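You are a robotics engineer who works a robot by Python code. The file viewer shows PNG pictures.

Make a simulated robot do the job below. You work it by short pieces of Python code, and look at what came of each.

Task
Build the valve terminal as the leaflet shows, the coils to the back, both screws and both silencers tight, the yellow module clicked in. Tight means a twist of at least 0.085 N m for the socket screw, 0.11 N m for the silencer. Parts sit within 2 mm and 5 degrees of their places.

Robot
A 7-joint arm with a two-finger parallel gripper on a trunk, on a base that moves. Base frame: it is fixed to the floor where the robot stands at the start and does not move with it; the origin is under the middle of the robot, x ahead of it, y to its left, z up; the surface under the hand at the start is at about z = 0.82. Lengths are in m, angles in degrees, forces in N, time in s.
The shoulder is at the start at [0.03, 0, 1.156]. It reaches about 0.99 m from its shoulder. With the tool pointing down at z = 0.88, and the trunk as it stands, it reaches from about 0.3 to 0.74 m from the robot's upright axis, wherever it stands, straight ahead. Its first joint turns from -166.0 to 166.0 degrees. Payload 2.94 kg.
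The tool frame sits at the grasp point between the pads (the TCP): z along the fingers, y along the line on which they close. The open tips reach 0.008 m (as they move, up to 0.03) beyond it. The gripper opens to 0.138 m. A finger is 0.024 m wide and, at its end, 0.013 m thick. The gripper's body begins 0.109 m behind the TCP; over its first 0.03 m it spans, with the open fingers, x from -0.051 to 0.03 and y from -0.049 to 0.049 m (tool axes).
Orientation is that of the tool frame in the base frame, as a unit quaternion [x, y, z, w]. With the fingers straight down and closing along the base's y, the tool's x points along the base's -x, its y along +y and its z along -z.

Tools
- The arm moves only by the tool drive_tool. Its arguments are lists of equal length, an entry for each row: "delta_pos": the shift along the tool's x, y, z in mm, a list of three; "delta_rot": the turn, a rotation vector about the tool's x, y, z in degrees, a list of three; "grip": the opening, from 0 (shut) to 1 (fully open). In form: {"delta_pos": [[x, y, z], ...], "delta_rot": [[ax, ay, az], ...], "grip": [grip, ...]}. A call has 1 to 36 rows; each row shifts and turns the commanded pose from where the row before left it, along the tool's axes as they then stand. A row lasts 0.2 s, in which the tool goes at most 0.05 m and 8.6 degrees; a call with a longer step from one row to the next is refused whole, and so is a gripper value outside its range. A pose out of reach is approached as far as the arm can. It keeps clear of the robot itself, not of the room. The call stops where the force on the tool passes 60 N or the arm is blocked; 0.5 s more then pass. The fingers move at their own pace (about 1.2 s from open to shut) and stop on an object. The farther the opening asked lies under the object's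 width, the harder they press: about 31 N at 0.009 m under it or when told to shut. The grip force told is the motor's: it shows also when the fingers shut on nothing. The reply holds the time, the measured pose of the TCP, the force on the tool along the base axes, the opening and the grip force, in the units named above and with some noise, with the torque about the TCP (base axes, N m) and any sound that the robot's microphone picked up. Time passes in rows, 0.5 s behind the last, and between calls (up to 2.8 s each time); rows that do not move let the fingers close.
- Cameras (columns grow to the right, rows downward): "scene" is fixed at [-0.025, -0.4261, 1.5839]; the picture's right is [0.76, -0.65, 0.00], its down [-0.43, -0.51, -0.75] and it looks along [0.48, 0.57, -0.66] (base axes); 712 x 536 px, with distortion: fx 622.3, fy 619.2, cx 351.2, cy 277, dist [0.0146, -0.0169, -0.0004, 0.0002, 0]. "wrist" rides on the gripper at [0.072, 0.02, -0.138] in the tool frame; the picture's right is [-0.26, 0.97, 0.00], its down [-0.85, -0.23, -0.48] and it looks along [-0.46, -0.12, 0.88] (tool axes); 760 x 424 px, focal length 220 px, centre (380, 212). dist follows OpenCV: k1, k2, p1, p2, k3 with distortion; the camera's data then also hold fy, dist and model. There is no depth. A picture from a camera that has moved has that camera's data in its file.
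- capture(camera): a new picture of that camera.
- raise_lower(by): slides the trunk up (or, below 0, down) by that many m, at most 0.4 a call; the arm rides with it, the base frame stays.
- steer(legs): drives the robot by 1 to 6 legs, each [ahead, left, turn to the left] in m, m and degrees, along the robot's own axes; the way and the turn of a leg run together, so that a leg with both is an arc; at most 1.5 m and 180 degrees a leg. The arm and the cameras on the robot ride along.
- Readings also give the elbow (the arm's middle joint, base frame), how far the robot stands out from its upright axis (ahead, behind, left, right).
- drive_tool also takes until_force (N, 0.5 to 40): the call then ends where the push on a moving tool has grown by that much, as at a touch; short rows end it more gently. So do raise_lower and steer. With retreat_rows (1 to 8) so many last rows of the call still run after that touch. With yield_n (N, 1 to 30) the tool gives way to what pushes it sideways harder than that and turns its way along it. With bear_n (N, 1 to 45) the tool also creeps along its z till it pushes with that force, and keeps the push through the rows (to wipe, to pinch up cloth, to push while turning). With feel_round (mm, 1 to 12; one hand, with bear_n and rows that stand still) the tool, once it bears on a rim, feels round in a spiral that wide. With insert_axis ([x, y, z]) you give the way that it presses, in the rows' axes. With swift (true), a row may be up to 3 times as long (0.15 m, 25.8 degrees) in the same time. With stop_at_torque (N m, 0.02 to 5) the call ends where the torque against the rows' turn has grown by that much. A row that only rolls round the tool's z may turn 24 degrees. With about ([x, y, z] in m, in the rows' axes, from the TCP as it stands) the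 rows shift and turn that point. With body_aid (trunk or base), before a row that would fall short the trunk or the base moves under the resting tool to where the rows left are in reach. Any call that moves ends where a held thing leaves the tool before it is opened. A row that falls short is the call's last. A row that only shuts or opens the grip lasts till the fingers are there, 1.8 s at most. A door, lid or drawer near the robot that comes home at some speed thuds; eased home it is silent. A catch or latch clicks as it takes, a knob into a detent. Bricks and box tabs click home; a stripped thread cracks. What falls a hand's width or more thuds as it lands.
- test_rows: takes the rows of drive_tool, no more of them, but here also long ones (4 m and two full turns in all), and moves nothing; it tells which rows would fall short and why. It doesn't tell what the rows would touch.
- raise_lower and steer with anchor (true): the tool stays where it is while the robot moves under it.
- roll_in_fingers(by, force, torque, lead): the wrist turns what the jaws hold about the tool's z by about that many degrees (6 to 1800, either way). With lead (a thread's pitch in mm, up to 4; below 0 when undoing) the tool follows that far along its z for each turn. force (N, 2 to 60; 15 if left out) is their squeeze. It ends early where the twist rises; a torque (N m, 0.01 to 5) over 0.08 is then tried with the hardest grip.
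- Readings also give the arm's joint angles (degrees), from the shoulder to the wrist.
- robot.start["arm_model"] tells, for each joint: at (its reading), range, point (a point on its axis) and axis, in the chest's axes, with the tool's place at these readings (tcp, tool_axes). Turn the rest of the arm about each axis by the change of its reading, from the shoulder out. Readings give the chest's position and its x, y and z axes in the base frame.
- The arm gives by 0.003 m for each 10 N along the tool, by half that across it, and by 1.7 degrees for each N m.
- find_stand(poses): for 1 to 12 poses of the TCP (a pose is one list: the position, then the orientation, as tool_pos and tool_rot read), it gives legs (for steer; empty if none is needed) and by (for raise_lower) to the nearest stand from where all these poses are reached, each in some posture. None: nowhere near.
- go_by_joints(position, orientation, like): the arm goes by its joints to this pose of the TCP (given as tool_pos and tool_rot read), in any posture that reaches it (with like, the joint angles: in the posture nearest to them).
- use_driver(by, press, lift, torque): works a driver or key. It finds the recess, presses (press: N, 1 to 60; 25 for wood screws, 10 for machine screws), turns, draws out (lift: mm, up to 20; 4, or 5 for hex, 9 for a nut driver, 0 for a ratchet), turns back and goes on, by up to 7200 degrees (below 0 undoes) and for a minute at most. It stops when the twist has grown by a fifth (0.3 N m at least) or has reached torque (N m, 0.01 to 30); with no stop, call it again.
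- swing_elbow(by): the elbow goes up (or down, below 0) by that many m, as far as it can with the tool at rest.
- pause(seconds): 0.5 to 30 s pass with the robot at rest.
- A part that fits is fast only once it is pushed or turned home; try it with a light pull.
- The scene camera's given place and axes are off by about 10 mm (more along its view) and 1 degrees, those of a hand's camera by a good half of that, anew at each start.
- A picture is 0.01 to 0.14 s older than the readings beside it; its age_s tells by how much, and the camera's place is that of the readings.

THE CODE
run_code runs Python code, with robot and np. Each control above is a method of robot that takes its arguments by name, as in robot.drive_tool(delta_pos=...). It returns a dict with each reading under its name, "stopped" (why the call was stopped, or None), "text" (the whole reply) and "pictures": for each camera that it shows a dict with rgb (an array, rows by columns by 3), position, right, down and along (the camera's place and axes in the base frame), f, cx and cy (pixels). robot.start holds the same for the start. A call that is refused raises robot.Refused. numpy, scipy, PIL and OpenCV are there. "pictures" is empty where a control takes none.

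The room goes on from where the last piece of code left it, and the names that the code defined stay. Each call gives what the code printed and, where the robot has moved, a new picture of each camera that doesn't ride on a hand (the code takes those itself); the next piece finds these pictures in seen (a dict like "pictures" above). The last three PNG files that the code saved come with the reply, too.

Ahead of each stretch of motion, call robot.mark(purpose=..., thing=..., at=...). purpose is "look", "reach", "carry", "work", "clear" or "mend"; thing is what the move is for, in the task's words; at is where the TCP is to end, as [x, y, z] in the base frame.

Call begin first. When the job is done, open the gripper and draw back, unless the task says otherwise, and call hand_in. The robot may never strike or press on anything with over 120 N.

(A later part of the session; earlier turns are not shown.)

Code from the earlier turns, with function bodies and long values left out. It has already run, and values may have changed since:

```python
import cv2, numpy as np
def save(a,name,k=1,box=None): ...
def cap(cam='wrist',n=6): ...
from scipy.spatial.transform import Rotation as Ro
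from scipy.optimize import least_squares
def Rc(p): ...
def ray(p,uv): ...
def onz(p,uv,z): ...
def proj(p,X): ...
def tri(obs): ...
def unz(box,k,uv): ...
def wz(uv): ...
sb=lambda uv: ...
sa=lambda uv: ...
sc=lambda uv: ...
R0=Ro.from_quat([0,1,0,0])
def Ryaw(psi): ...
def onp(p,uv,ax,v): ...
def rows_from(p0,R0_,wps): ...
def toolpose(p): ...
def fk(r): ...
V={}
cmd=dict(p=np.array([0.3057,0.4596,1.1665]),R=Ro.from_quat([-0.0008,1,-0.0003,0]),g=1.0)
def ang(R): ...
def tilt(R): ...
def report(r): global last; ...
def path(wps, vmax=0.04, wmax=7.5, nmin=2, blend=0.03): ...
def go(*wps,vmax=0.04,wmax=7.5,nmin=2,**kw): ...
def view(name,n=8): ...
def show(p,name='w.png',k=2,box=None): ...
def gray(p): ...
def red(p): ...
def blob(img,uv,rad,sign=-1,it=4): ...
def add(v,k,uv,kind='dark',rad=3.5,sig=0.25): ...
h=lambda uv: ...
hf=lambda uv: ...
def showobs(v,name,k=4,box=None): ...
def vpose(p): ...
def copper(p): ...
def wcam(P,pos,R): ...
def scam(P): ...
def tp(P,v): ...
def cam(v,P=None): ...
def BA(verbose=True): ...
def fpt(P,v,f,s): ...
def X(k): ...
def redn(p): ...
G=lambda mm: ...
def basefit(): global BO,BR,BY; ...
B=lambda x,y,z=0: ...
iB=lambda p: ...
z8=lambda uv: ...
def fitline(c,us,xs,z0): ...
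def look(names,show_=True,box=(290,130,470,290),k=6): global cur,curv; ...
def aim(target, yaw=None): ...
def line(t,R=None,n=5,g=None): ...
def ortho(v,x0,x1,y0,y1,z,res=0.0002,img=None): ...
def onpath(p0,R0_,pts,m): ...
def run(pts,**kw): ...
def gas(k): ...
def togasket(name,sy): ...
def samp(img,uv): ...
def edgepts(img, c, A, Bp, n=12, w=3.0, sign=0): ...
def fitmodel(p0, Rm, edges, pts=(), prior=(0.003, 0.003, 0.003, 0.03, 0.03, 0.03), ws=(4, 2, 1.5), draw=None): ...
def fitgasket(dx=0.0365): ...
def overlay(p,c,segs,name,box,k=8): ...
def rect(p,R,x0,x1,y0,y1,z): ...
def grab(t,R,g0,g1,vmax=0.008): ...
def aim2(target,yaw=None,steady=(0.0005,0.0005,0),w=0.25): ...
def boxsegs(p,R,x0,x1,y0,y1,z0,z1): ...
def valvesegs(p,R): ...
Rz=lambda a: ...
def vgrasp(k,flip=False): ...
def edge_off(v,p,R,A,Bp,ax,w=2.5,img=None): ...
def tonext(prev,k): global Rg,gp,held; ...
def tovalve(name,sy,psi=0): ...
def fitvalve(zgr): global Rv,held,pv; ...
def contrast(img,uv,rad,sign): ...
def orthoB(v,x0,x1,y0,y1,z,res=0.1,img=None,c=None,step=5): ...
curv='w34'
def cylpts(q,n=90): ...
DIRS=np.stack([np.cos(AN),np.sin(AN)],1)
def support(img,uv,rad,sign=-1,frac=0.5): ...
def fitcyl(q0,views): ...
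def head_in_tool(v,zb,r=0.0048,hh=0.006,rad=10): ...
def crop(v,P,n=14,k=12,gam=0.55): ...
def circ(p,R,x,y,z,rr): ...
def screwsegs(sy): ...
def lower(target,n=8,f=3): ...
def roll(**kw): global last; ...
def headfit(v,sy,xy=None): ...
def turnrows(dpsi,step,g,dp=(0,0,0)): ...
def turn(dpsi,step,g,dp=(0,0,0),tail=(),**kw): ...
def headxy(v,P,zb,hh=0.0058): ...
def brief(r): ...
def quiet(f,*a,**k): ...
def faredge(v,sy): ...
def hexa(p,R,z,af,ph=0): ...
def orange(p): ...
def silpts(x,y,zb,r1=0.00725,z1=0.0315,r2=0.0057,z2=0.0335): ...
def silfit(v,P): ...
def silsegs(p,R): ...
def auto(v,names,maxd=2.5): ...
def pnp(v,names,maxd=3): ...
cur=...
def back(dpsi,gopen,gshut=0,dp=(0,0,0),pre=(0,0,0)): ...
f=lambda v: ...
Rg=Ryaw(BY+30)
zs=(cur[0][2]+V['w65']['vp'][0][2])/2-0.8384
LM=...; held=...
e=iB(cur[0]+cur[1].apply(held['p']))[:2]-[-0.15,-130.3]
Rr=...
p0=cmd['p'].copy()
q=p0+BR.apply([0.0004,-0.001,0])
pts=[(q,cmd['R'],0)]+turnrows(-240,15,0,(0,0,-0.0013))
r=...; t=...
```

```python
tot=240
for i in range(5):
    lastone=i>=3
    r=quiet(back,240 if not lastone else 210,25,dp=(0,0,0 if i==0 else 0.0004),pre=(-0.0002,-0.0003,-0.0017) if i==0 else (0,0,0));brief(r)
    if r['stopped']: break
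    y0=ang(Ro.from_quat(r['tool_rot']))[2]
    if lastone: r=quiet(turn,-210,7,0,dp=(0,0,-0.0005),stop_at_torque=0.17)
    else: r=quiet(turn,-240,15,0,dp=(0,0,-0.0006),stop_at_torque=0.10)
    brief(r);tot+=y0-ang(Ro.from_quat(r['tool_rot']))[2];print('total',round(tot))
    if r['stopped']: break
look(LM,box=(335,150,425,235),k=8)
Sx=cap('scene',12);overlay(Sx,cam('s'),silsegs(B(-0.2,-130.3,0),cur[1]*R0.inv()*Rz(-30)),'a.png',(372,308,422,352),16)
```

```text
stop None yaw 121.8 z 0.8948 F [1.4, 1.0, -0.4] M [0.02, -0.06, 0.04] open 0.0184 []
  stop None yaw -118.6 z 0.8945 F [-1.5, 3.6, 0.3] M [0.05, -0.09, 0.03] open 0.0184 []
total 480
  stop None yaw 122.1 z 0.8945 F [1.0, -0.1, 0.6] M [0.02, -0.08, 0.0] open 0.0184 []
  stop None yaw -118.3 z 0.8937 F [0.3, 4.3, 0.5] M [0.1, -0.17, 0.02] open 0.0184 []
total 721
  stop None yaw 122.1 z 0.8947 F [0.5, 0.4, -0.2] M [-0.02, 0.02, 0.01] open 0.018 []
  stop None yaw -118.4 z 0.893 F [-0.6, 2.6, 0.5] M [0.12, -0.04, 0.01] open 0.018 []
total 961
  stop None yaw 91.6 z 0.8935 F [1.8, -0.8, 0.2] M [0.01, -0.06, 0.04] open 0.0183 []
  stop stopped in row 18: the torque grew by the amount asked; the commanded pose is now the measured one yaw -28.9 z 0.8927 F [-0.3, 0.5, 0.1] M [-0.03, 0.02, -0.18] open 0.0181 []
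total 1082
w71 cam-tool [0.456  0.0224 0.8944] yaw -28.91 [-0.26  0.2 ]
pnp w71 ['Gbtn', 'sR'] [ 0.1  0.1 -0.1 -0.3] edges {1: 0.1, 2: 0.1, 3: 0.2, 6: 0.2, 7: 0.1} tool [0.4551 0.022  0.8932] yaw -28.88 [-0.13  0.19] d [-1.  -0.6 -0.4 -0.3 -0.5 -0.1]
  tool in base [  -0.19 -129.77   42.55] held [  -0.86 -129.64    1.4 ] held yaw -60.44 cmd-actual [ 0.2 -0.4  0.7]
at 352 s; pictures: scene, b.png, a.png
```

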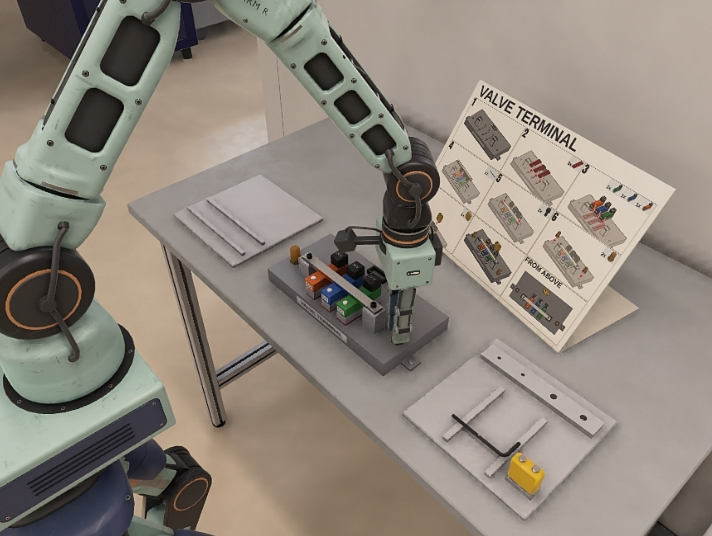

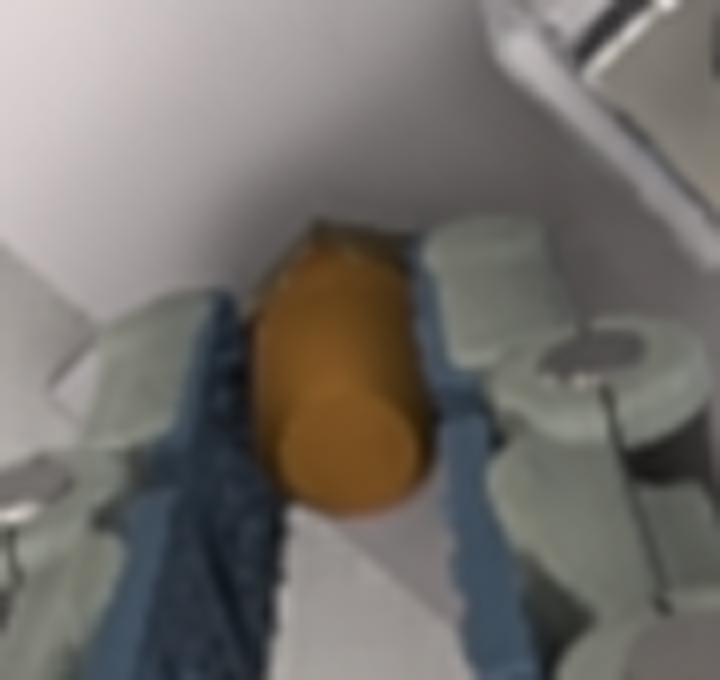

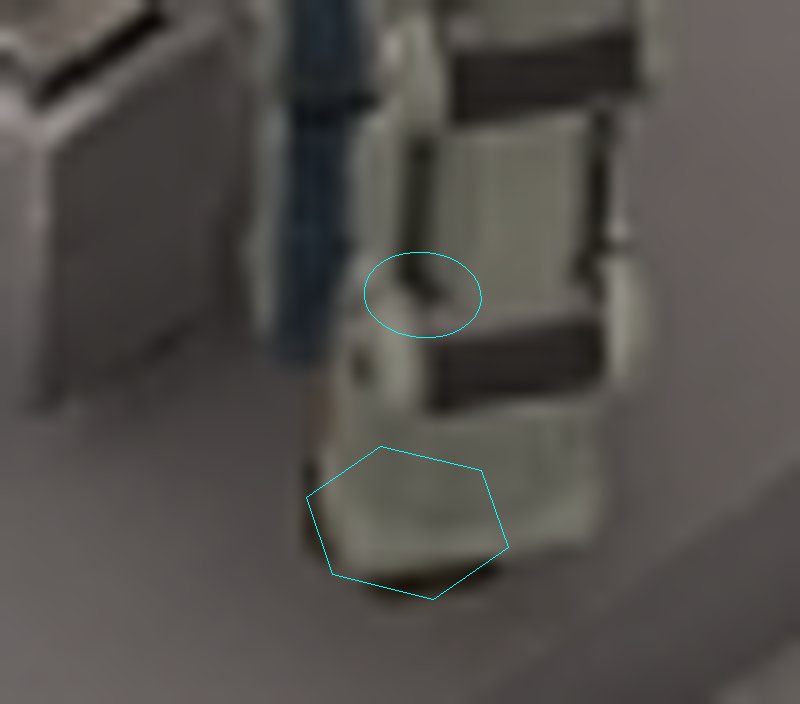

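```python
cmd['p']=cur[0].copy()
for i in range(3):
    r=turn(-8,3,0,tail=[0])
    if r['moment'][2]>0.18 or r['stopped']: break
```

```text
t 352.9 stop: None | cmd [0.4551 0.022  0.8932] read [0.456  0.0223 0.8927] fk [0.456 0.023 0.893]
   yaw cmd/read/fk -36.85 -36.11 -36.26 tilt [-0.15  0.29] F [-0.2, -0.1, -0.7] M [-0.02, 0.0, 0.21] open 0.0181 gf 31.4 j [-0.4, 35.0, -21.9, 113.5, 22.0, 35.7, 0.3] chest [0.0005, 0.1554, 1.1549]
    {"joints allow a turn about the tool's z of": [200.0, -240.0]}
at 353 s; pictures: scene
```

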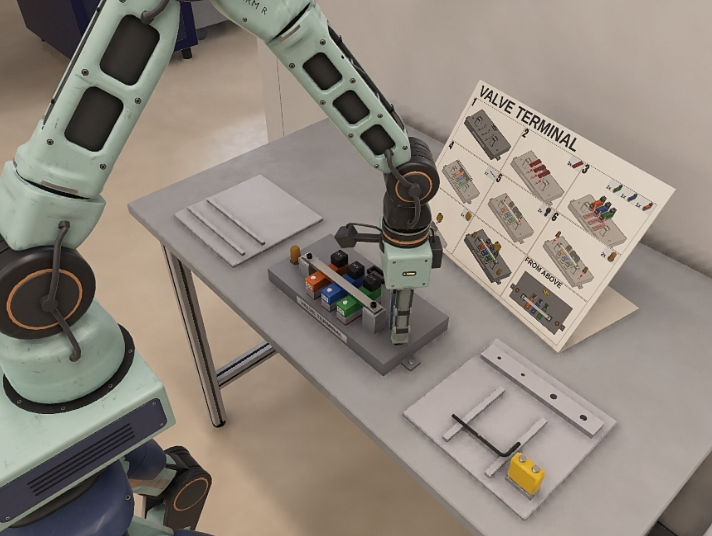

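```python
def crop2(v,P,n,size=420,gam=0.8):
    u=proj(cam(v),P)[0] if len(P)==3 else np.array(P);g=np.linspace(-n,n,size);Xx,Y=np.meshgrid(g,g)
    return 255*(np.clip(samp(V[v]['rgb'],np.stack([Xx+u[0],Y+u[1]],-1)),0,255)/255)**gam
mp=np.array([0.422,-0.256,0.855])
vis=[(v,proj(cam(v),mp)[0].round(),round(np.linalg.norm(cam(v)['position']-mp),2)) for v in V if v!='s' and (mp-cam(v)['position'])@cam(v)['along']>0 and 10<proj(cam(v),mp)[0][0]<750 and 0<proj(cam(v),mp)[0][1]<420];print(vis)
save(np.vstack([np.hstack([crop2('s',mp,30),crop2('w34',mp+[0,0.01,-0.008],70),crop2('w47',mp,30)]),np.hstack([crop2('w54',mp,35),crop2('w34',h((1158,678)),22)[::-1,::-1],crop2('w34',h((869,667)),14)[::-1,::-1]]),np.hstack([crop2('w34',h((1446,594)),25)[::-1,::-1],crop2('w32',h((1398,440)),28),crop2('w34',h((1382,694)),22)[::-1,::-1]])]),'a.png')
save(np.hstack([orthoB(v,68,104,-26,26,8,0.1) for v in ('w33','w13','w67')]),'b.png')
```

```text
[('w0', array([172., 242.]), np.float64(0.75)), ('w1', array([120., 254.]), np.float64(0.88)), ('w25', array([ 31., 224.]), np.float64(0.43)), ('w30', array([321., 271.]), np.float64(0.22)), ('w31', array([316., 284.]), np.float64(0.21)), ('w32', array([415., 380.]), np.float64(0.5)), ('w33', array([415., 388.]), np.float64(0.5)), ('w34', array([49., 38.]), np.float64(0.24)), ('w35', array([14., 26.]), np.float64(0.23)), ('w36', array([16., 27.]), np.float64(0.23)), ('w37', array([90., 41.]), np.float64(0.25)), ('w42', array([390., 389.]), np.float64(0.6)), ('w47', array([514., 338.]), np.float64(0.43)), ('w48', array([514., 341.]), np.float64(0.43)), ('w49', array([515., 341.]), np.float64(0.43)), ('w50', array([515., 339.]), np.float64(0.43)), ('w51', array([515., 340.]), np.float64(0.43)), ('w52', array([123., 266.]), np.float64(0.41)), ('w53',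 array([123., 268.]), np.float64(0.41)), ('w54', array([600., 296.]), np.float64(0.42)), ('w55', array([358., 367.]), np.float64(0.44)), ('w61', array([580., 410.]), np.float64(0.62)), ('w70', array([504., 348.]), np.float64(0.38)), ('w71', array([189., 321.]), np.float64(0.37))]
at 353 s; pictures: a.png, b.png
```

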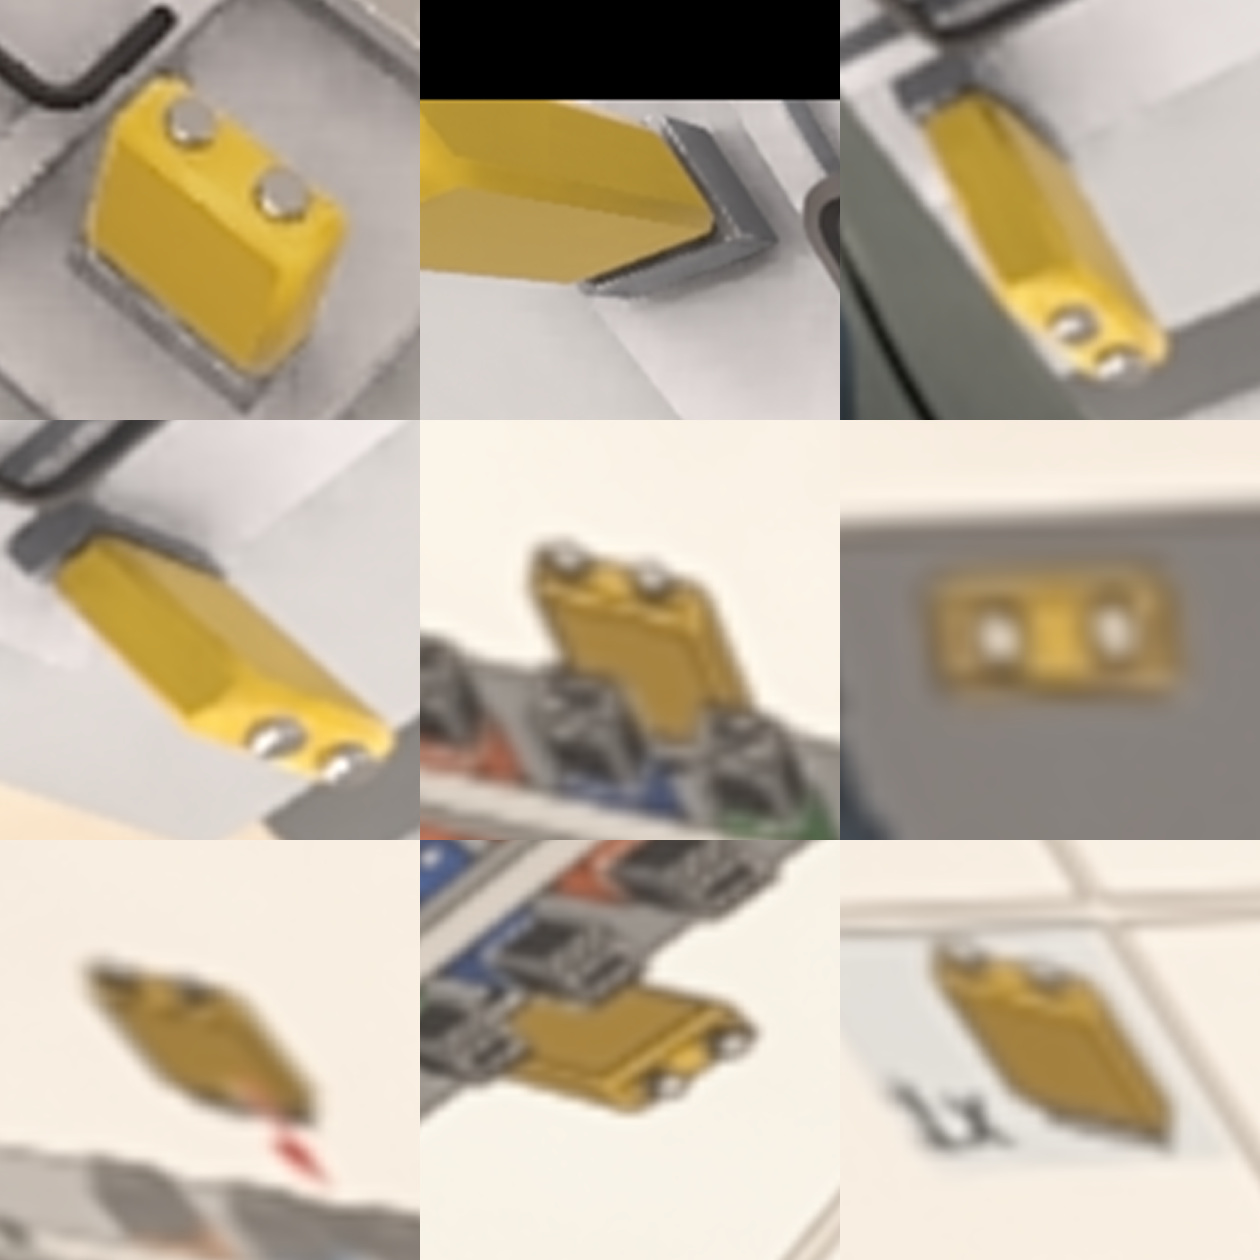

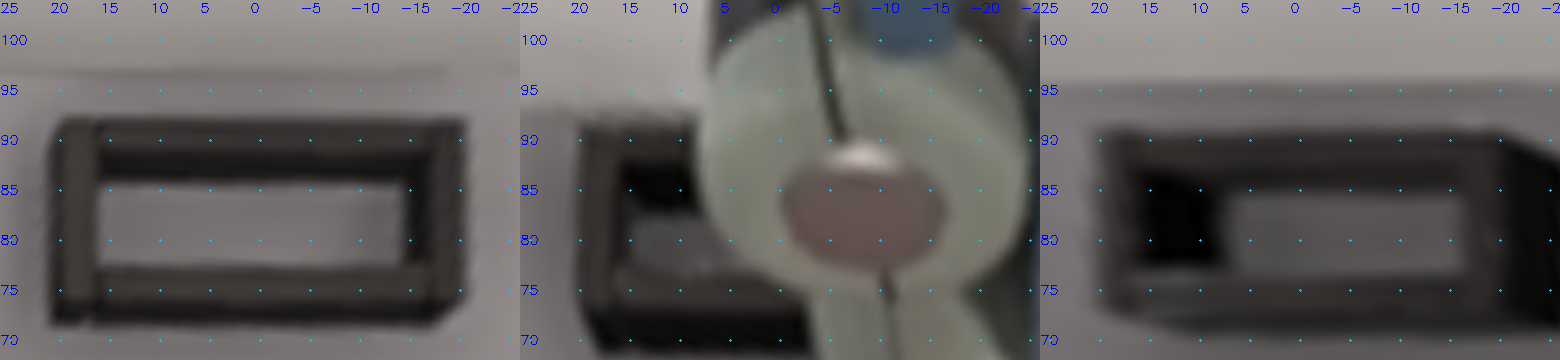

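```python
def boxpts(p,R,a,b,z0,z1,ch=0):
    P=[]
    for sx in (-1,1):
        for sy in (-1,1):
            for z,sz in ((z0,1),(z1,-1)):
                P+=[[sx*a,sy*(b-ch),z+sz*ch],[sx*(a-ch),sy*b,z+sz*ch],[sx*(a-ch),sy*(b-ch),z]]
    return p+R.apply(np.array(P)/1000)
def supp2(img,uv,rad,th):
    k=6;g=np.arange(-rad*k,rad*k+1)/k;Xx,Y=np.meshgrid(g,g);a=samp(img,np.stack([Xx+uv[0],Y+uv[1]],-1))
    n,lab,st,_=cv2.connectedComponentsWithStats((a>th(a)).astype(np.uint8));m=lab==1+st[1:,4].argmax()
    return (np.stack([Xx[m]+uv[0],Y[m]+uv[1]],1)@DIRS.T).max(0)
D=[]
for v in ('w32','w33','w67','w68','w3','w4','w2','s','w42'):
    c=cam(v);u=proj(c,boxpts(B(82,0,0),BR,9,20,0,8));uv=u.mean(0);rad=int(np.abs(u-uv).max()+4)
    D.append((v,c,supp2(-gray(V[v]),uv,rad,lambda a:(np.percentile(a,92)+np.percentile(a,45))/2)))
f=lambda x:np.concatenate([(proj(c,boxpts(B(x[0],x[1],0),BR,x[2],x[3],0,x[4]))@DIRS.T).max(0)-s for v,c,s in D])
so=least_squares(f,[82,0,9,20,8],loss='soft_l1',f_scale=0.3);print('socket',so.x,so.fun.reshape(len(D),-1).std(1))
def yel(p): a=p['rgb'];return (a[...,0]+a[...,1])/2-a[...,2]
D=[]
for v in ('s','w47','w52','w53','w55','w70','w71','w0'):
    c=cam(v);u=proj(c,boxpts(np.array([.422,-.256,.838]),BR,11,22,0,48));uv=u.mean(0);rad=int(np.abs(u-uv).max()+8)
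    D.append((v,c,supp2(yel(V[v]),uv,rad,lambda a:62)))
f=lambda x:np.concatenate([(proj(c,boxpts(np.array([x[0],x[1],0])/1000,Rz(x[6]),x[2],x[3],x[4],x[5],2.5))@DIRS.T).max(0)-s for v,c,s in D])
so=least_squares(f,[422,-256,11,22,838,886,1.5],loss='soft_l1',f_scale=0.3);print('module',so.x,so.fun.reshape(len(D),-1).std(1));MX=so.x
print([onz(cam('s'),sc(uv),MX[5]/1000+0.003) for uv in ((767,771),(846,834))])
```

```text
socket [82.3356 -0.0541  8.6935 19.9771  7.6224] [0.5705 0.59   0.3754 0.3591 0.1802 0.2109 0.1357 0.1185 0.3126]
Traceback (most recent call last):
  File "code96", line 23, in <module>
    D.append((v,c,supp2(yel(V[v]),uv,rad,lambda a:62)))
                  ~~~~~^^^^^^^^^^^^^^^^^^^^^^^^^^^^^^
  File "code96", line 11, in supp2
    n,lab,st,_=cv2.connectedComponentsWithStats((a>th(a)).astype(np.uint8));m=lab==1+st[1:,4].argmax()
                                                                                     ~~~~~~~~~~~~~~~^^
ValueError: attempt to get argmax of an empty sequence
at 353 s; pictures: none, as the robot has not moved
```

```python
D=[]
for v in ('s','w47','w52','w53','w55','w70','w71','w0','w1','w61'):
    c=cam(v);u=proj(c,boxpts(np.array([.422,-.256,.838]),BR,11,22,0,48));uv=u.mean(0);rad=int(np.abs(u-uv).max()+8)
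    try: D.append((v,c,supp2(yel(V[v]),uv,rad,lambda a:62)))
    except ValueError: pass
print([d[0] for d in D])
so=least_squares(f2:=lambda x:np.concatenate([(proj(c,boxpts(np.array([x[0],x[1],0])/1000,Rz(x[6]),x[2],x[3],x[4],x[5],2.5))@DIRS.T).max(0)-s for v,c,s in D]),[422,-256,11,22,838,886,1.5],loss='soft_l1',f_scale=0.3);print('module',so.x,so.fun.reshape(len(D),-1).std(1));MX=so.x
print([onz(cam('s'),sc(uv),MX[5]/1000+0.003) for uv in ((767,771),(846,834))])
overlay(V['s'],cam('s'),boxsegs(np.array([MX[0],MX[1],0])/1000,Rz(MX[6]),-MX[2],MX[2],-MX[3],MX[3],MX[4],MX[5]),'a.png',(495,440,560,510),12)
```

```text
['s', 'w47', 'w52', 'w53', 'w55', 'w71', 'w0', 'w1']
module [ 417.3759 -258.5759    8.274    20.5765  838.1558  878.7195    1.2839] [0.5367 0.8085 0.3419 0.4397 0.8289 0.4364 0.5284 0.3763]
[array([ 0.418 , -0.2492,  0.8817]), array([ 0.4186, -0.2694,  0.8817])]
at 353 s; pictures: a.png
```

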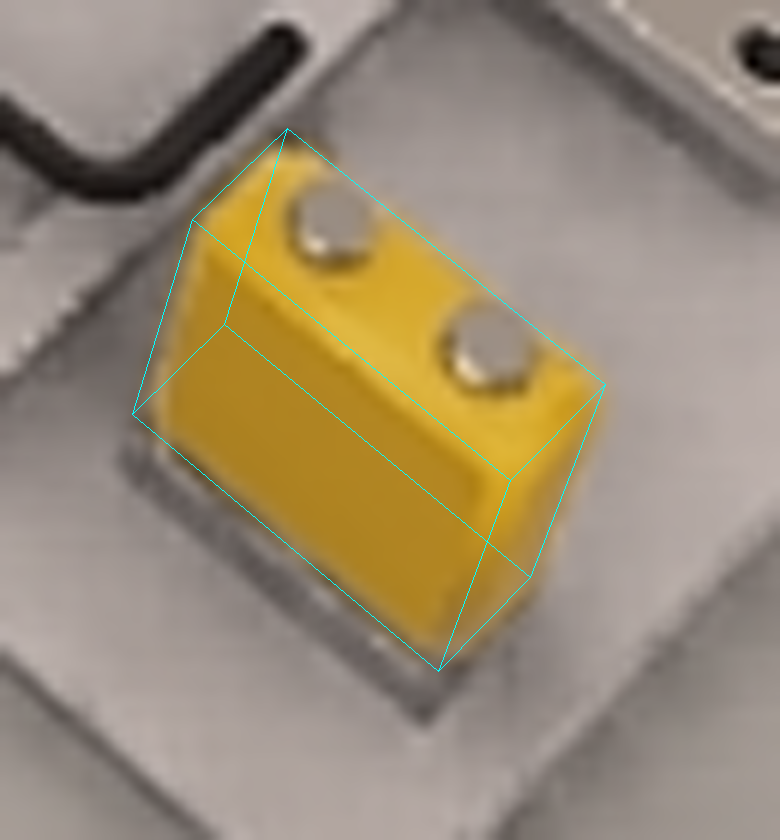

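```python
p=cmd['p'].copy();Rr=cmd['R']
robot.mark(purpose='clear',thing='second silencer',at=p.tolist())
r=run([(p,Rr,G(25))])
cmd['R']=Ro.concatenate([Ro.from_quat(r['tool_rot']),fk(r)[1]]).mean()
gp=np.array([0.4180,-0.2585,0.881]);Rg=Ryaw(BY-90+0.2)
robot.mark(purpose='reach',thing='yellow module',at=gp.tolist())
held=dict(p=np.zeros(3),yaw=0)
pts=path([(p+[0,-0.0005,0.03],Rr,G(25)),(p+[-0.002,-0.025,0.05],Ryaw(-42),G(28)),(gp+[0.003,0.028,0.058],Rg,G(32)),(gp+[0,0.002,0.036],Rg,G(32)),(gp+[0,0,0.006],Rg,G(32))],vmax=0.03,wmax=8.4)
pts+=[(gp+[0,0,0.002],Rg,G(32)),(gp,Rg,G(32)),(gp,Rg,G(32))]
r=run(pts);look([],False)
def modsegs(p,R): return boxsegs(p,R,-8.3,8.3,-20.6,20.6,0,40.5)+[circ(p,R,0,y,43.5,4) for y in (-10,10)]
overlay(V[curv],cam(curv),modsegs(np.array([0.4175,-0.2578,0.8382]),BR),'b.png',(320,140,440,250),9)
```

```text
t 353.9 stop: None | cmd [0.4551 0.022  0.8932] read [0.4561 0.0224 0.8927] fk [0.4574 0.0236 0.8935]
   yaw cmd/read/fk -36.85 -36.72 -36.69 tilt [0.07 0.22] F [0.1, -0.3, 0.0] M [0.02, 0.01, 0.05] open 0.0248 gf 0.0 j [-0.6, 35.0, -22.0, 113.4, 22.1, 35.7, 0.8] chest [0.0005, 0.1554, 1.1549]
    {'mean force': [-0.01, -0.51, -0.28], "joints allow a turn about the tool's z of": [200.0, -240.0]}
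t 357.4 stop: None | cmd [ 0.418  -0.2585  0.881 ] read [ 0.4172 -0.2576  0.8809] fk [ 0.419  -0.2576  0.8819]
   yaw cmd/read/fk -88.24 -88.30 -88.17 tilt [-0.32 -0.17] F [0.4, 0.3, -1.0] M [-0.02, -0.02, -0.01] open 0.0309 gf 0.1 j [25.1, 52.9, -33.2, 85.8, 33.5, 51.4, 19.2] chest [0.0006, 0.1554, 1.1548]
    {"joints allow a turn about the tool's z of": [170.0, -250.0]}
w72 cam-tool [ 0.4185 -0.2579  0.8824] yaw -88.21 [-0.27 -0.21]
no landmarks [ 0.4181 -0.2577  0.8817]
  tool in base [ -44.77 -408.37   31.12] held [ -44.77 -408.37   31.12] held yaw -89.79 cmd-actual [-0.1 -0.8 -0.7]
at 357 s; pictures: scene, b.png
```

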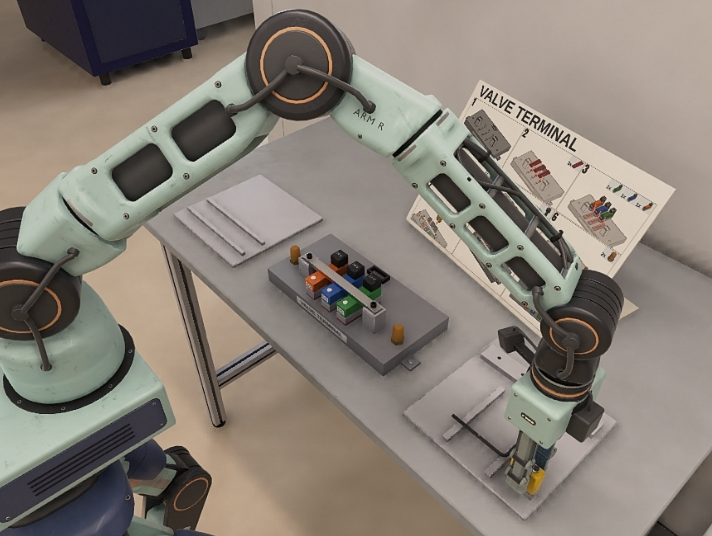

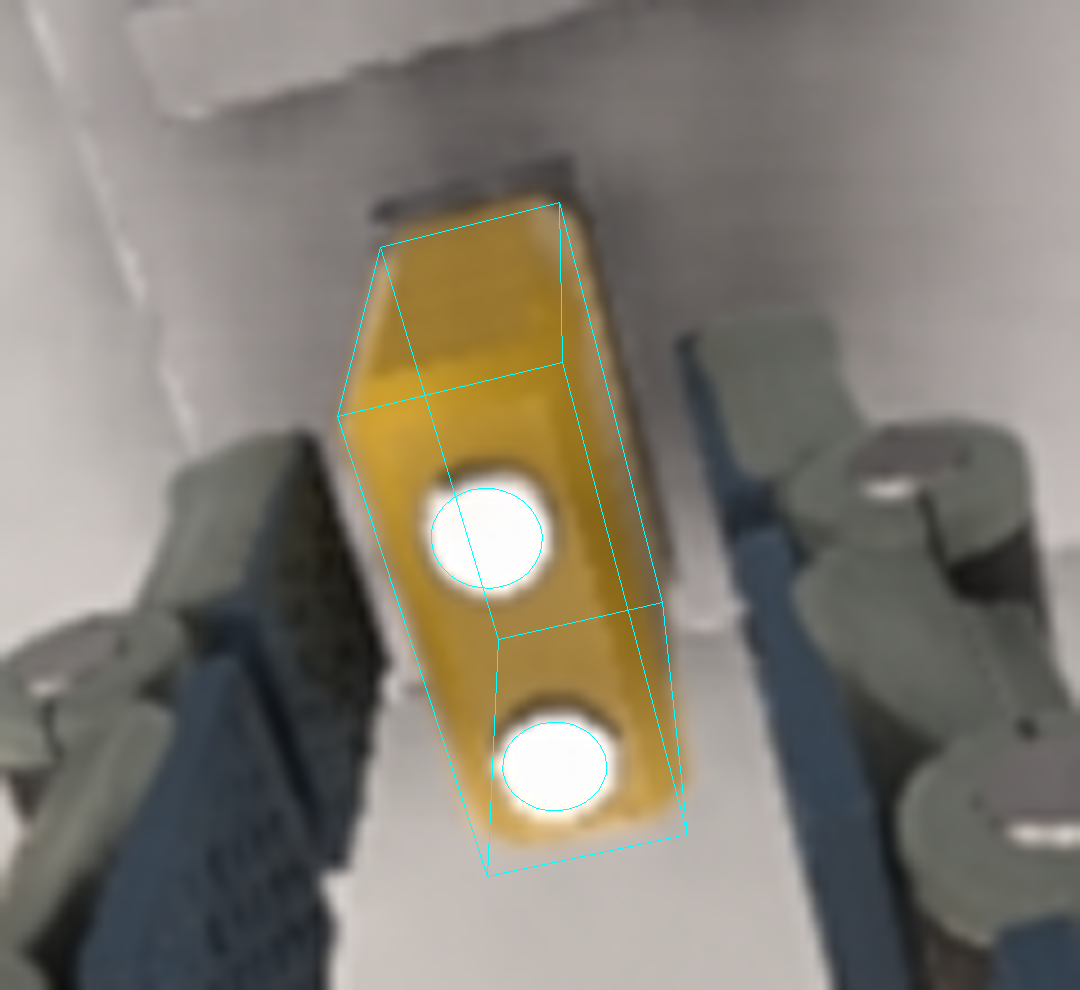

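```python
t=cmd['p']+[-0.0002,0,0]
r=run([(t,Rg,G(23)),(t,Rg,0)])
zm=(cur[0][2]*2+r['tool_pos'][2])/3-0.8382
if r['opening']>0.012:
    tt=B(82.2,0,68)+[0.0005,0,0];Rb=Ryaw(BY-90+0.1)
    robot.mark(purpose='carry',thing='yellow module',at=B(82.2,0,52).tolist())
    pts=[(t+[0,0,z],Rg,0) for z in (0.004,0.011)];p0=cmd['p'].copy();cmd['p']=pts[-1][0]
    pts+=path([(t+[0,0,0.025],Rg,0),(t+[0.012,0.03,0.06],Rg,0),([0.525,0.02,0.955],Rb,0),(tt+[0,-0.03,0.024],Rb,0),(tt+[0,-0.004,0.01],Rb,0),(tt,Rb,0)],vmax=0.03);cmd['p']=p0
    r=run(pts+[pts[-1]]*2)
    held=dict(p=np.array([0,0,zm+0.008]),yaw=90)
    LM='Obtn Bbtn Gbtn sR sL'.split()
    look(LM,False);show(V[curv])
    def fitmod():
        p,R=cur;c=cam(curv);q=[]
        for x in (0.01,-0.01):
            P=p+R.apply([x,0,zm-0.0435]);u=blob(V[curv]['rgb'][...,2]-0.5*V[curv]['rgb'][...,0],proj(c,P)[0],9,1);q.append(R.inv().apply(onz(c,u,P[2])-p))
        print('buttons in tool',np.array(q)*1000)
        pm=p+R.apply([0,0,zm]);Rm=R*R0.inv()*Rz(90)
        print('near bottom edge',edge_off(curv,pm,Rm,(-5,21.5,0),(3,21.5,0),1,img=yel(V[curv])))
        overlay(V[curv],c,modsegs(pm,Rm)+[rect(B(82.2,0,0),BR,-9,9,-20,20,8)],'b.png',(320,140,440,250),8)
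        Sx=cap('scene',10);overlay(Sx,cam('s'),modsegs(pm,Rm)[:1],'a.png',(350,235,410,295),14)
    fitmod()
    print('ref at holder',edge_off('w72',np.array([0.4175,-0.2576,0.8382]),BR,(-5,21.5,0),(3,21.5,0),1,img=yel(V['w72'])))
```

```text
t 358.4 stop: None | cmd [ 0.4178 -0.2585  0.881 ] read [ 0.4171 -0.2575  0.8808] fk [ 0.4182 -0.2572  0.8815]
   yaw cmd/read/fk -88.24 -88.30 -88.22 tilt [-0.32 -0.17] F [0.3, -0.5, -0.3] M [-0.04, -0.04, 0.01] open 0.018 gf 30.6 j [25.1, 52.9, -33.2, 85.9, 33.5, 51.4, 19.2] chest [0.0005, 0.1554, 1.1548]
    {"joints allow a turn about the tool's z of": [170.0, -250.0]}
t 362.9 stop: None | cmd [0.5344 0.154  0.9186] read [0.5332 0.1544 0.9177] fk [0.5343 0.1558 0.9173]
   yaw cmd/read/fk -88.34 -88.22 -88.29 tilt [-0.33  0.16] F [-0.8, 0.6, -0.4] M [0.0, 0.05, 0.0] open 0.018 gf 30.4 j [-25.1, 41.7, -34.0, 100.6, 30.4, 47.5, 65.0] chest [0.0005, 0.1554, 1.1554]
    {'mean force': [0.29, 0.3, -0.77], "joints allow a turn about the tool's z of": [130.0, -310.0]}
w73 cam-tool [0.5331 0.1543 0.9178] yaw -88.24 [-0.23  0.08]
pnp w73 ['Obtn', 'Bbtn', 'Gbtn', 'sL'] [ 0.6 -0.1  0.8 -0.1  0.6  0.1 -0.3 -0.3] edges {0: -0.0, 1: -1.7, 2: -0.5, 3: -1.3, 5: -0.0, 6: 0.7} tool [0.5334 0.1548 0.9171] yaw -88.19 [-0.27  0.  ] d [-0.   0.2 -0.6 -1.8 -0.1  1. ]
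  tool in base [81.68  0.89 66.49] held [81.43  0.9  15.27] held yaw 0.25 cmd-actual [ 1.  -0.9  1.5]
buttons in tool [[ 10.1632  -0.7288  -0.2808]
 [-10.2185  -0.6687  -0.2812]]
near bottom edge [21.7 21.9 21.9 21.9 21.9 21.9 22.  21.9 22.  22.  22.  22. ]
ref at holder [21.4 21.4 21.4 21.4 21.3 21.4 21.5 21.5 21.5 21.5 21.4 21.4]
at 363 s; pictures: scene, w.png, b.png, a.png
```

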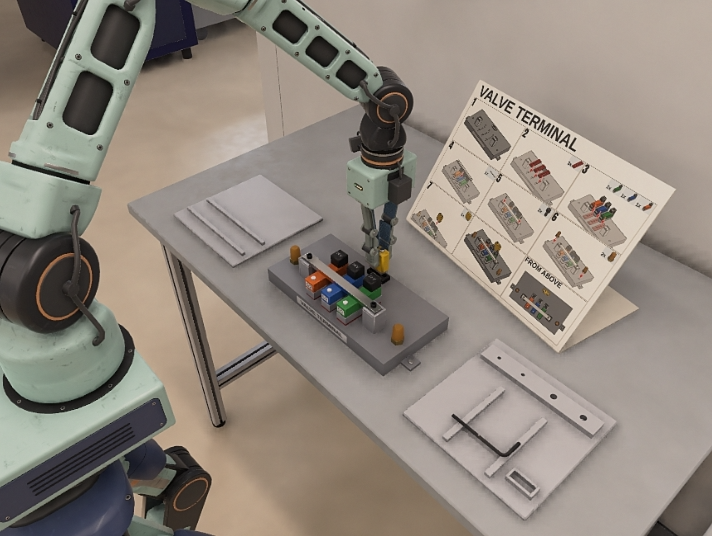

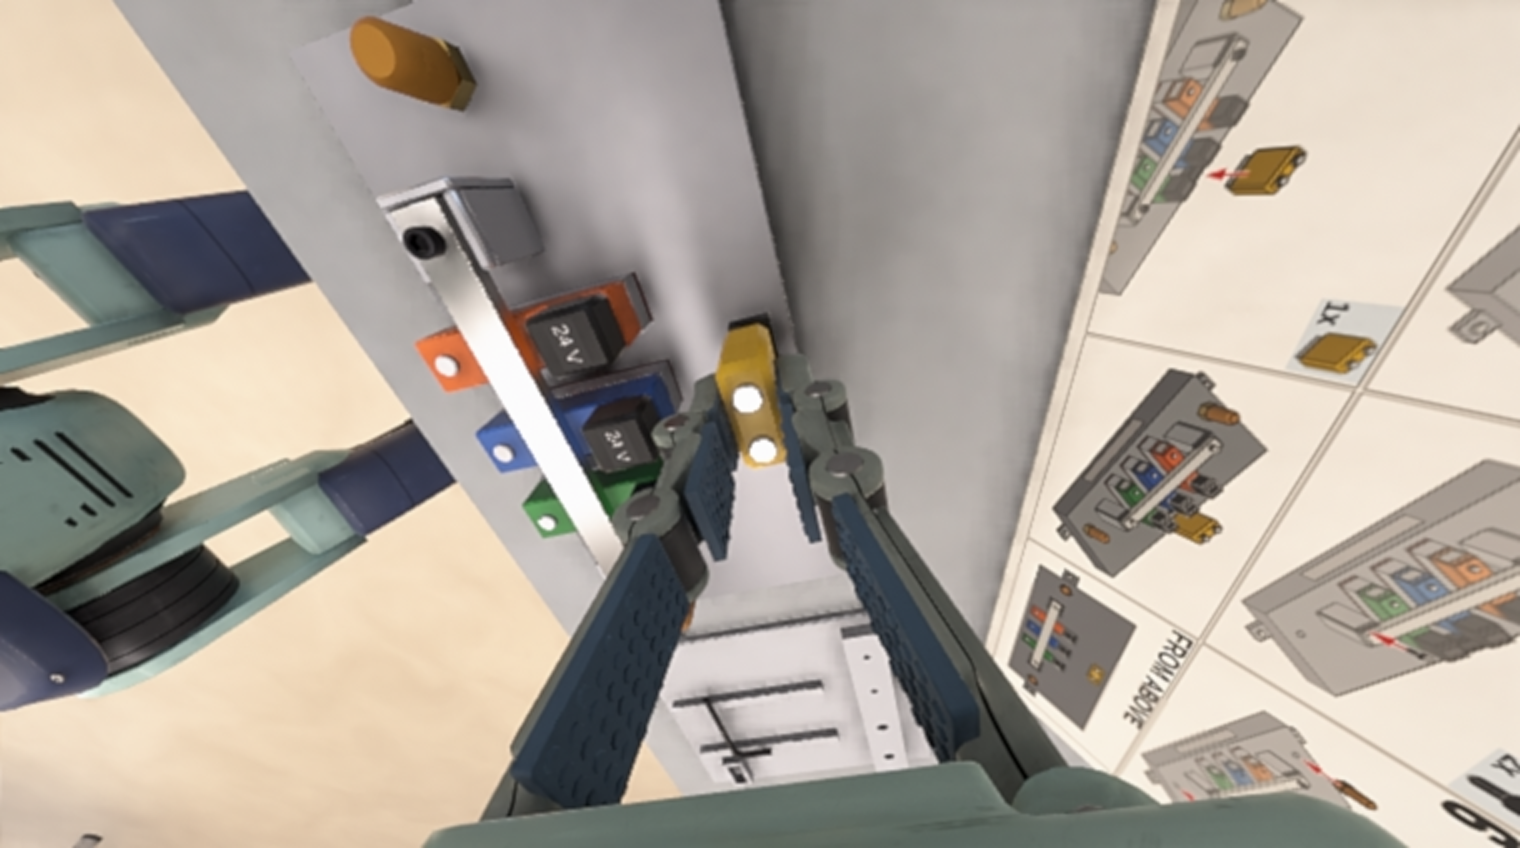

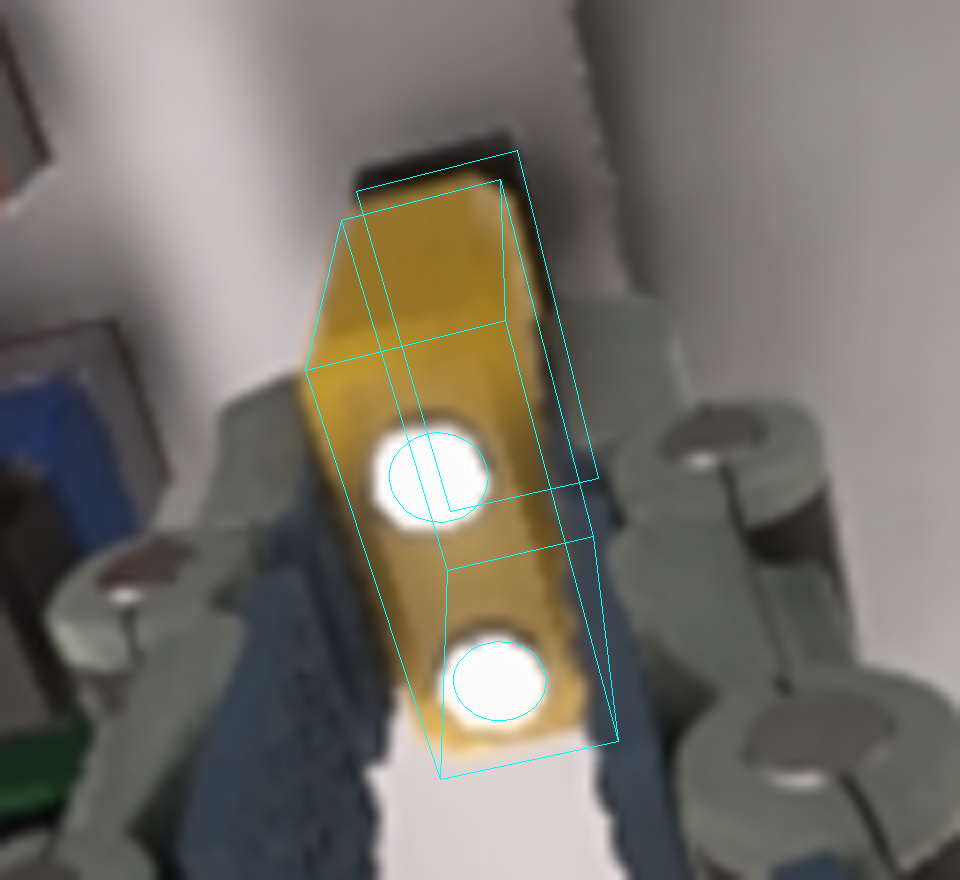

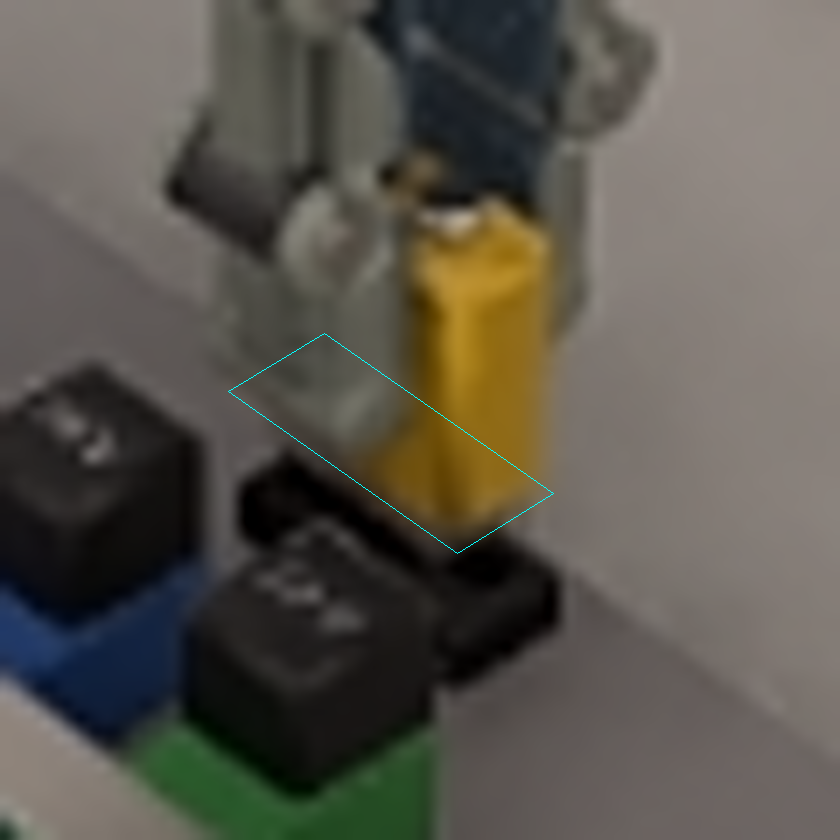

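```python
look(LM,False)
fitmod()
```

```text
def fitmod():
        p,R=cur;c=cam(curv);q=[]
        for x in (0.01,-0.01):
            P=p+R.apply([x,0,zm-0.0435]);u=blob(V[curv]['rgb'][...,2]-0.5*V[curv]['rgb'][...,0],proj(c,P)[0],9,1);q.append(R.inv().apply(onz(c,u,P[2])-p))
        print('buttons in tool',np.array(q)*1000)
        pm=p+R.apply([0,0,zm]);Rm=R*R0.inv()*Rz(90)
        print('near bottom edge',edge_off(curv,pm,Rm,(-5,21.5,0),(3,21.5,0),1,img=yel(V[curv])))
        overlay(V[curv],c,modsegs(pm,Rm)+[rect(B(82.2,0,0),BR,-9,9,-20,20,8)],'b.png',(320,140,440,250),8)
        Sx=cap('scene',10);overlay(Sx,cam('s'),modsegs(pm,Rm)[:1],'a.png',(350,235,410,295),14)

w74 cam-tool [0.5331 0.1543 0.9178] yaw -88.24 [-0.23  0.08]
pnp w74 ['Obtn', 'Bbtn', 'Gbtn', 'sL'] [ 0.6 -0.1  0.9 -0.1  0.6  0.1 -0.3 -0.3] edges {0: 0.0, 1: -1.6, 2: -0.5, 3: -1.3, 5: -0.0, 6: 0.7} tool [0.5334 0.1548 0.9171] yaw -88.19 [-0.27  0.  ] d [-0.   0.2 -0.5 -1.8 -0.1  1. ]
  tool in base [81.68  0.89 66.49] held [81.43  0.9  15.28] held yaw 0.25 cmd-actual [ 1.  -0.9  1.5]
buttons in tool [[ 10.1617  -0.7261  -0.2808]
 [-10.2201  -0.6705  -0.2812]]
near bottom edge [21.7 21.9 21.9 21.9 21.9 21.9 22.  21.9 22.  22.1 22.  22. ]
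at 363 s; pictures: b.png, a.png
```

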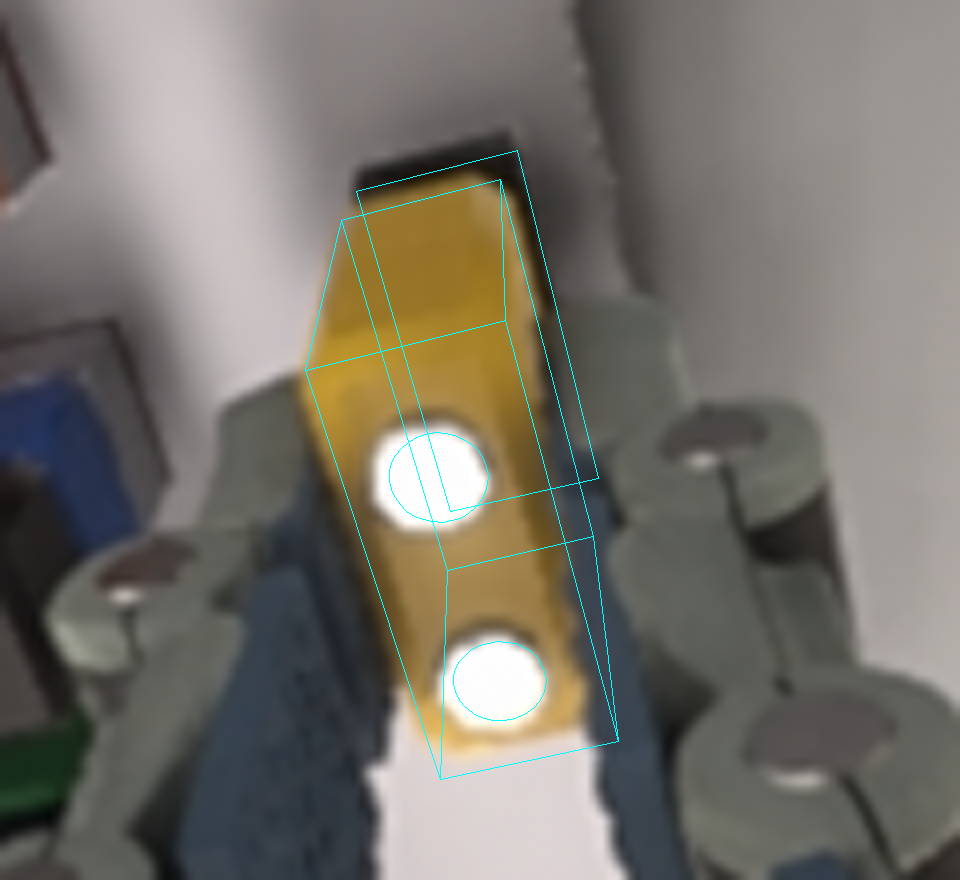

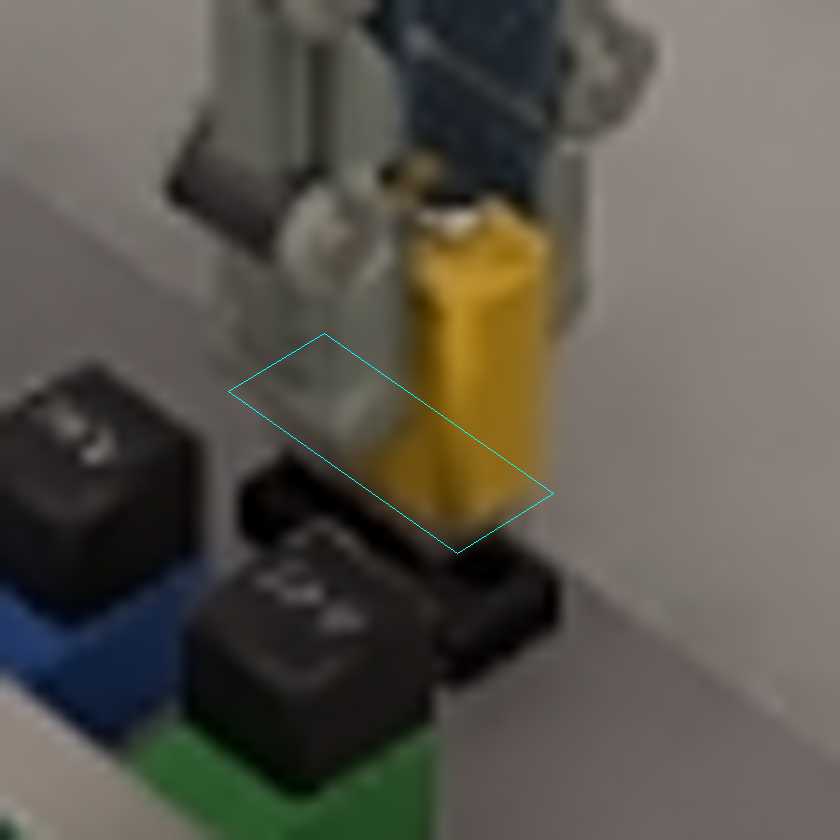

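```python
held['p']=np.array([0.0001,-0.00065,0.0512])
tgt=B(82.0,0,-1)
t,_=aim(tgt);print(t,(t-cmd['p'])*1000)
robot.mark(purpose='carry',thing='yellow module',at=[float(x) for x in t])
r=lower(tgt,n=10,f=5)
print(r['text'])
look(LM,False);fitmod()
```

```text
[0.5356 0.153  0.9023] [  1.2455  -0.9656 -16.2957]
t 364.8 stop: stopped in row 7: the force on the tool changed by as much as was asked; the commanded pose now lies on the row's line, as far along as the tool got | cmd [0.5356 0.153  0.9113] read [0.5357 0.1541 0.9119] fk [0.5363 0.1558 0.9109]
   yaw cmd/read/fk -88.34 -88.06 -88.21 tilt [-0.33  0.16] F [-0.2, 0.0, 0.2] M [-0.02, -0.02, 0.01] open 0.018 gf 31.1 j [-24.6, 42.6, -33.5, 100.1, 30.8, 47.2, 64.7] chest [0.0005, 0.1554, 1.1554]
    {"joints allow a turn about the tool's z of": [130.0, -300.0], 'stopped in row 7': "the force on the tool changed by as much as was asked; the commanded pose now lies on the row's line, as far along as the tool got"}
clock: 364.8
tool_pos: [0.5357, 0.1541, 0.9119]
tool_rot: [0.695, 0.719, -0.001, -0.003]
wrist_force: [-0.2, 0.0, 0.2]
moment: [-0.02, -0.02, 0.01]
opening: 0.018
gripper_force: 31.1
joint angles: [-24.6, 42.6, -33.5, 100.1, 30.8, 47.2, 64.7]
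elbow: [0.2755, 0.2442, 1.4021]
joints allow a turn about the tool's z of: [130.0, -300.0]
trunk travel left (down, up): [-0.376, 0.078]
robot x, y, heading: [-0.0023, 0.1523, 0.3]
stands out: [0.589, 0.283, 0.283, 0.283]
chest position: [0.0005, 0.1554, 1.1554]
chest axes: [[1.0, 0.0015, 0.0001], [-0.0015, 1.0, 0.0], [-0.0001, 0.0, 1.0]]
stopped in row 7: the force on the tool changed by as much as was asked; the commanded pose now lies on the row's line, as far along as the tool got
w75 cam-tool [0.5359 0.1553 0.9112] yaw -88.24 [-0.28  0.15]
pnp w75 ['Obtn', 'Bbtn', 'Gbtn', 'sL'] [ 0.8 -0.7  0.4  0.1  0.   0.1 -1.  -0.1] edges {0: 1.4, 1: -1.2, 2: -0.7, 3: 1.7, 5: 0.2, 6: 0.7} tool [0.5363 0.1542 0.9113] yaw -88.04 [-0.28  0.02] d [ 0.4 -0.8 -0.2 -2.3 -0.9  2.2]
  tool in base [84.63  0.13 60.66] held [83.73  0.24  9.46] held yaw 0.40 cmd-actual [-0.7 -1.2  0.1]
buttons in tool [[ 10.159   -0.7144  -0.2808]
 [-10.1864  -0.6636  -0.2812]]
near bottom edge [21.7 21.9 22.  22.  22.1 22.  22.  22.  22.  22.  22.  22. ]
at 365 s; pictures: scene, b.png, a.png
```

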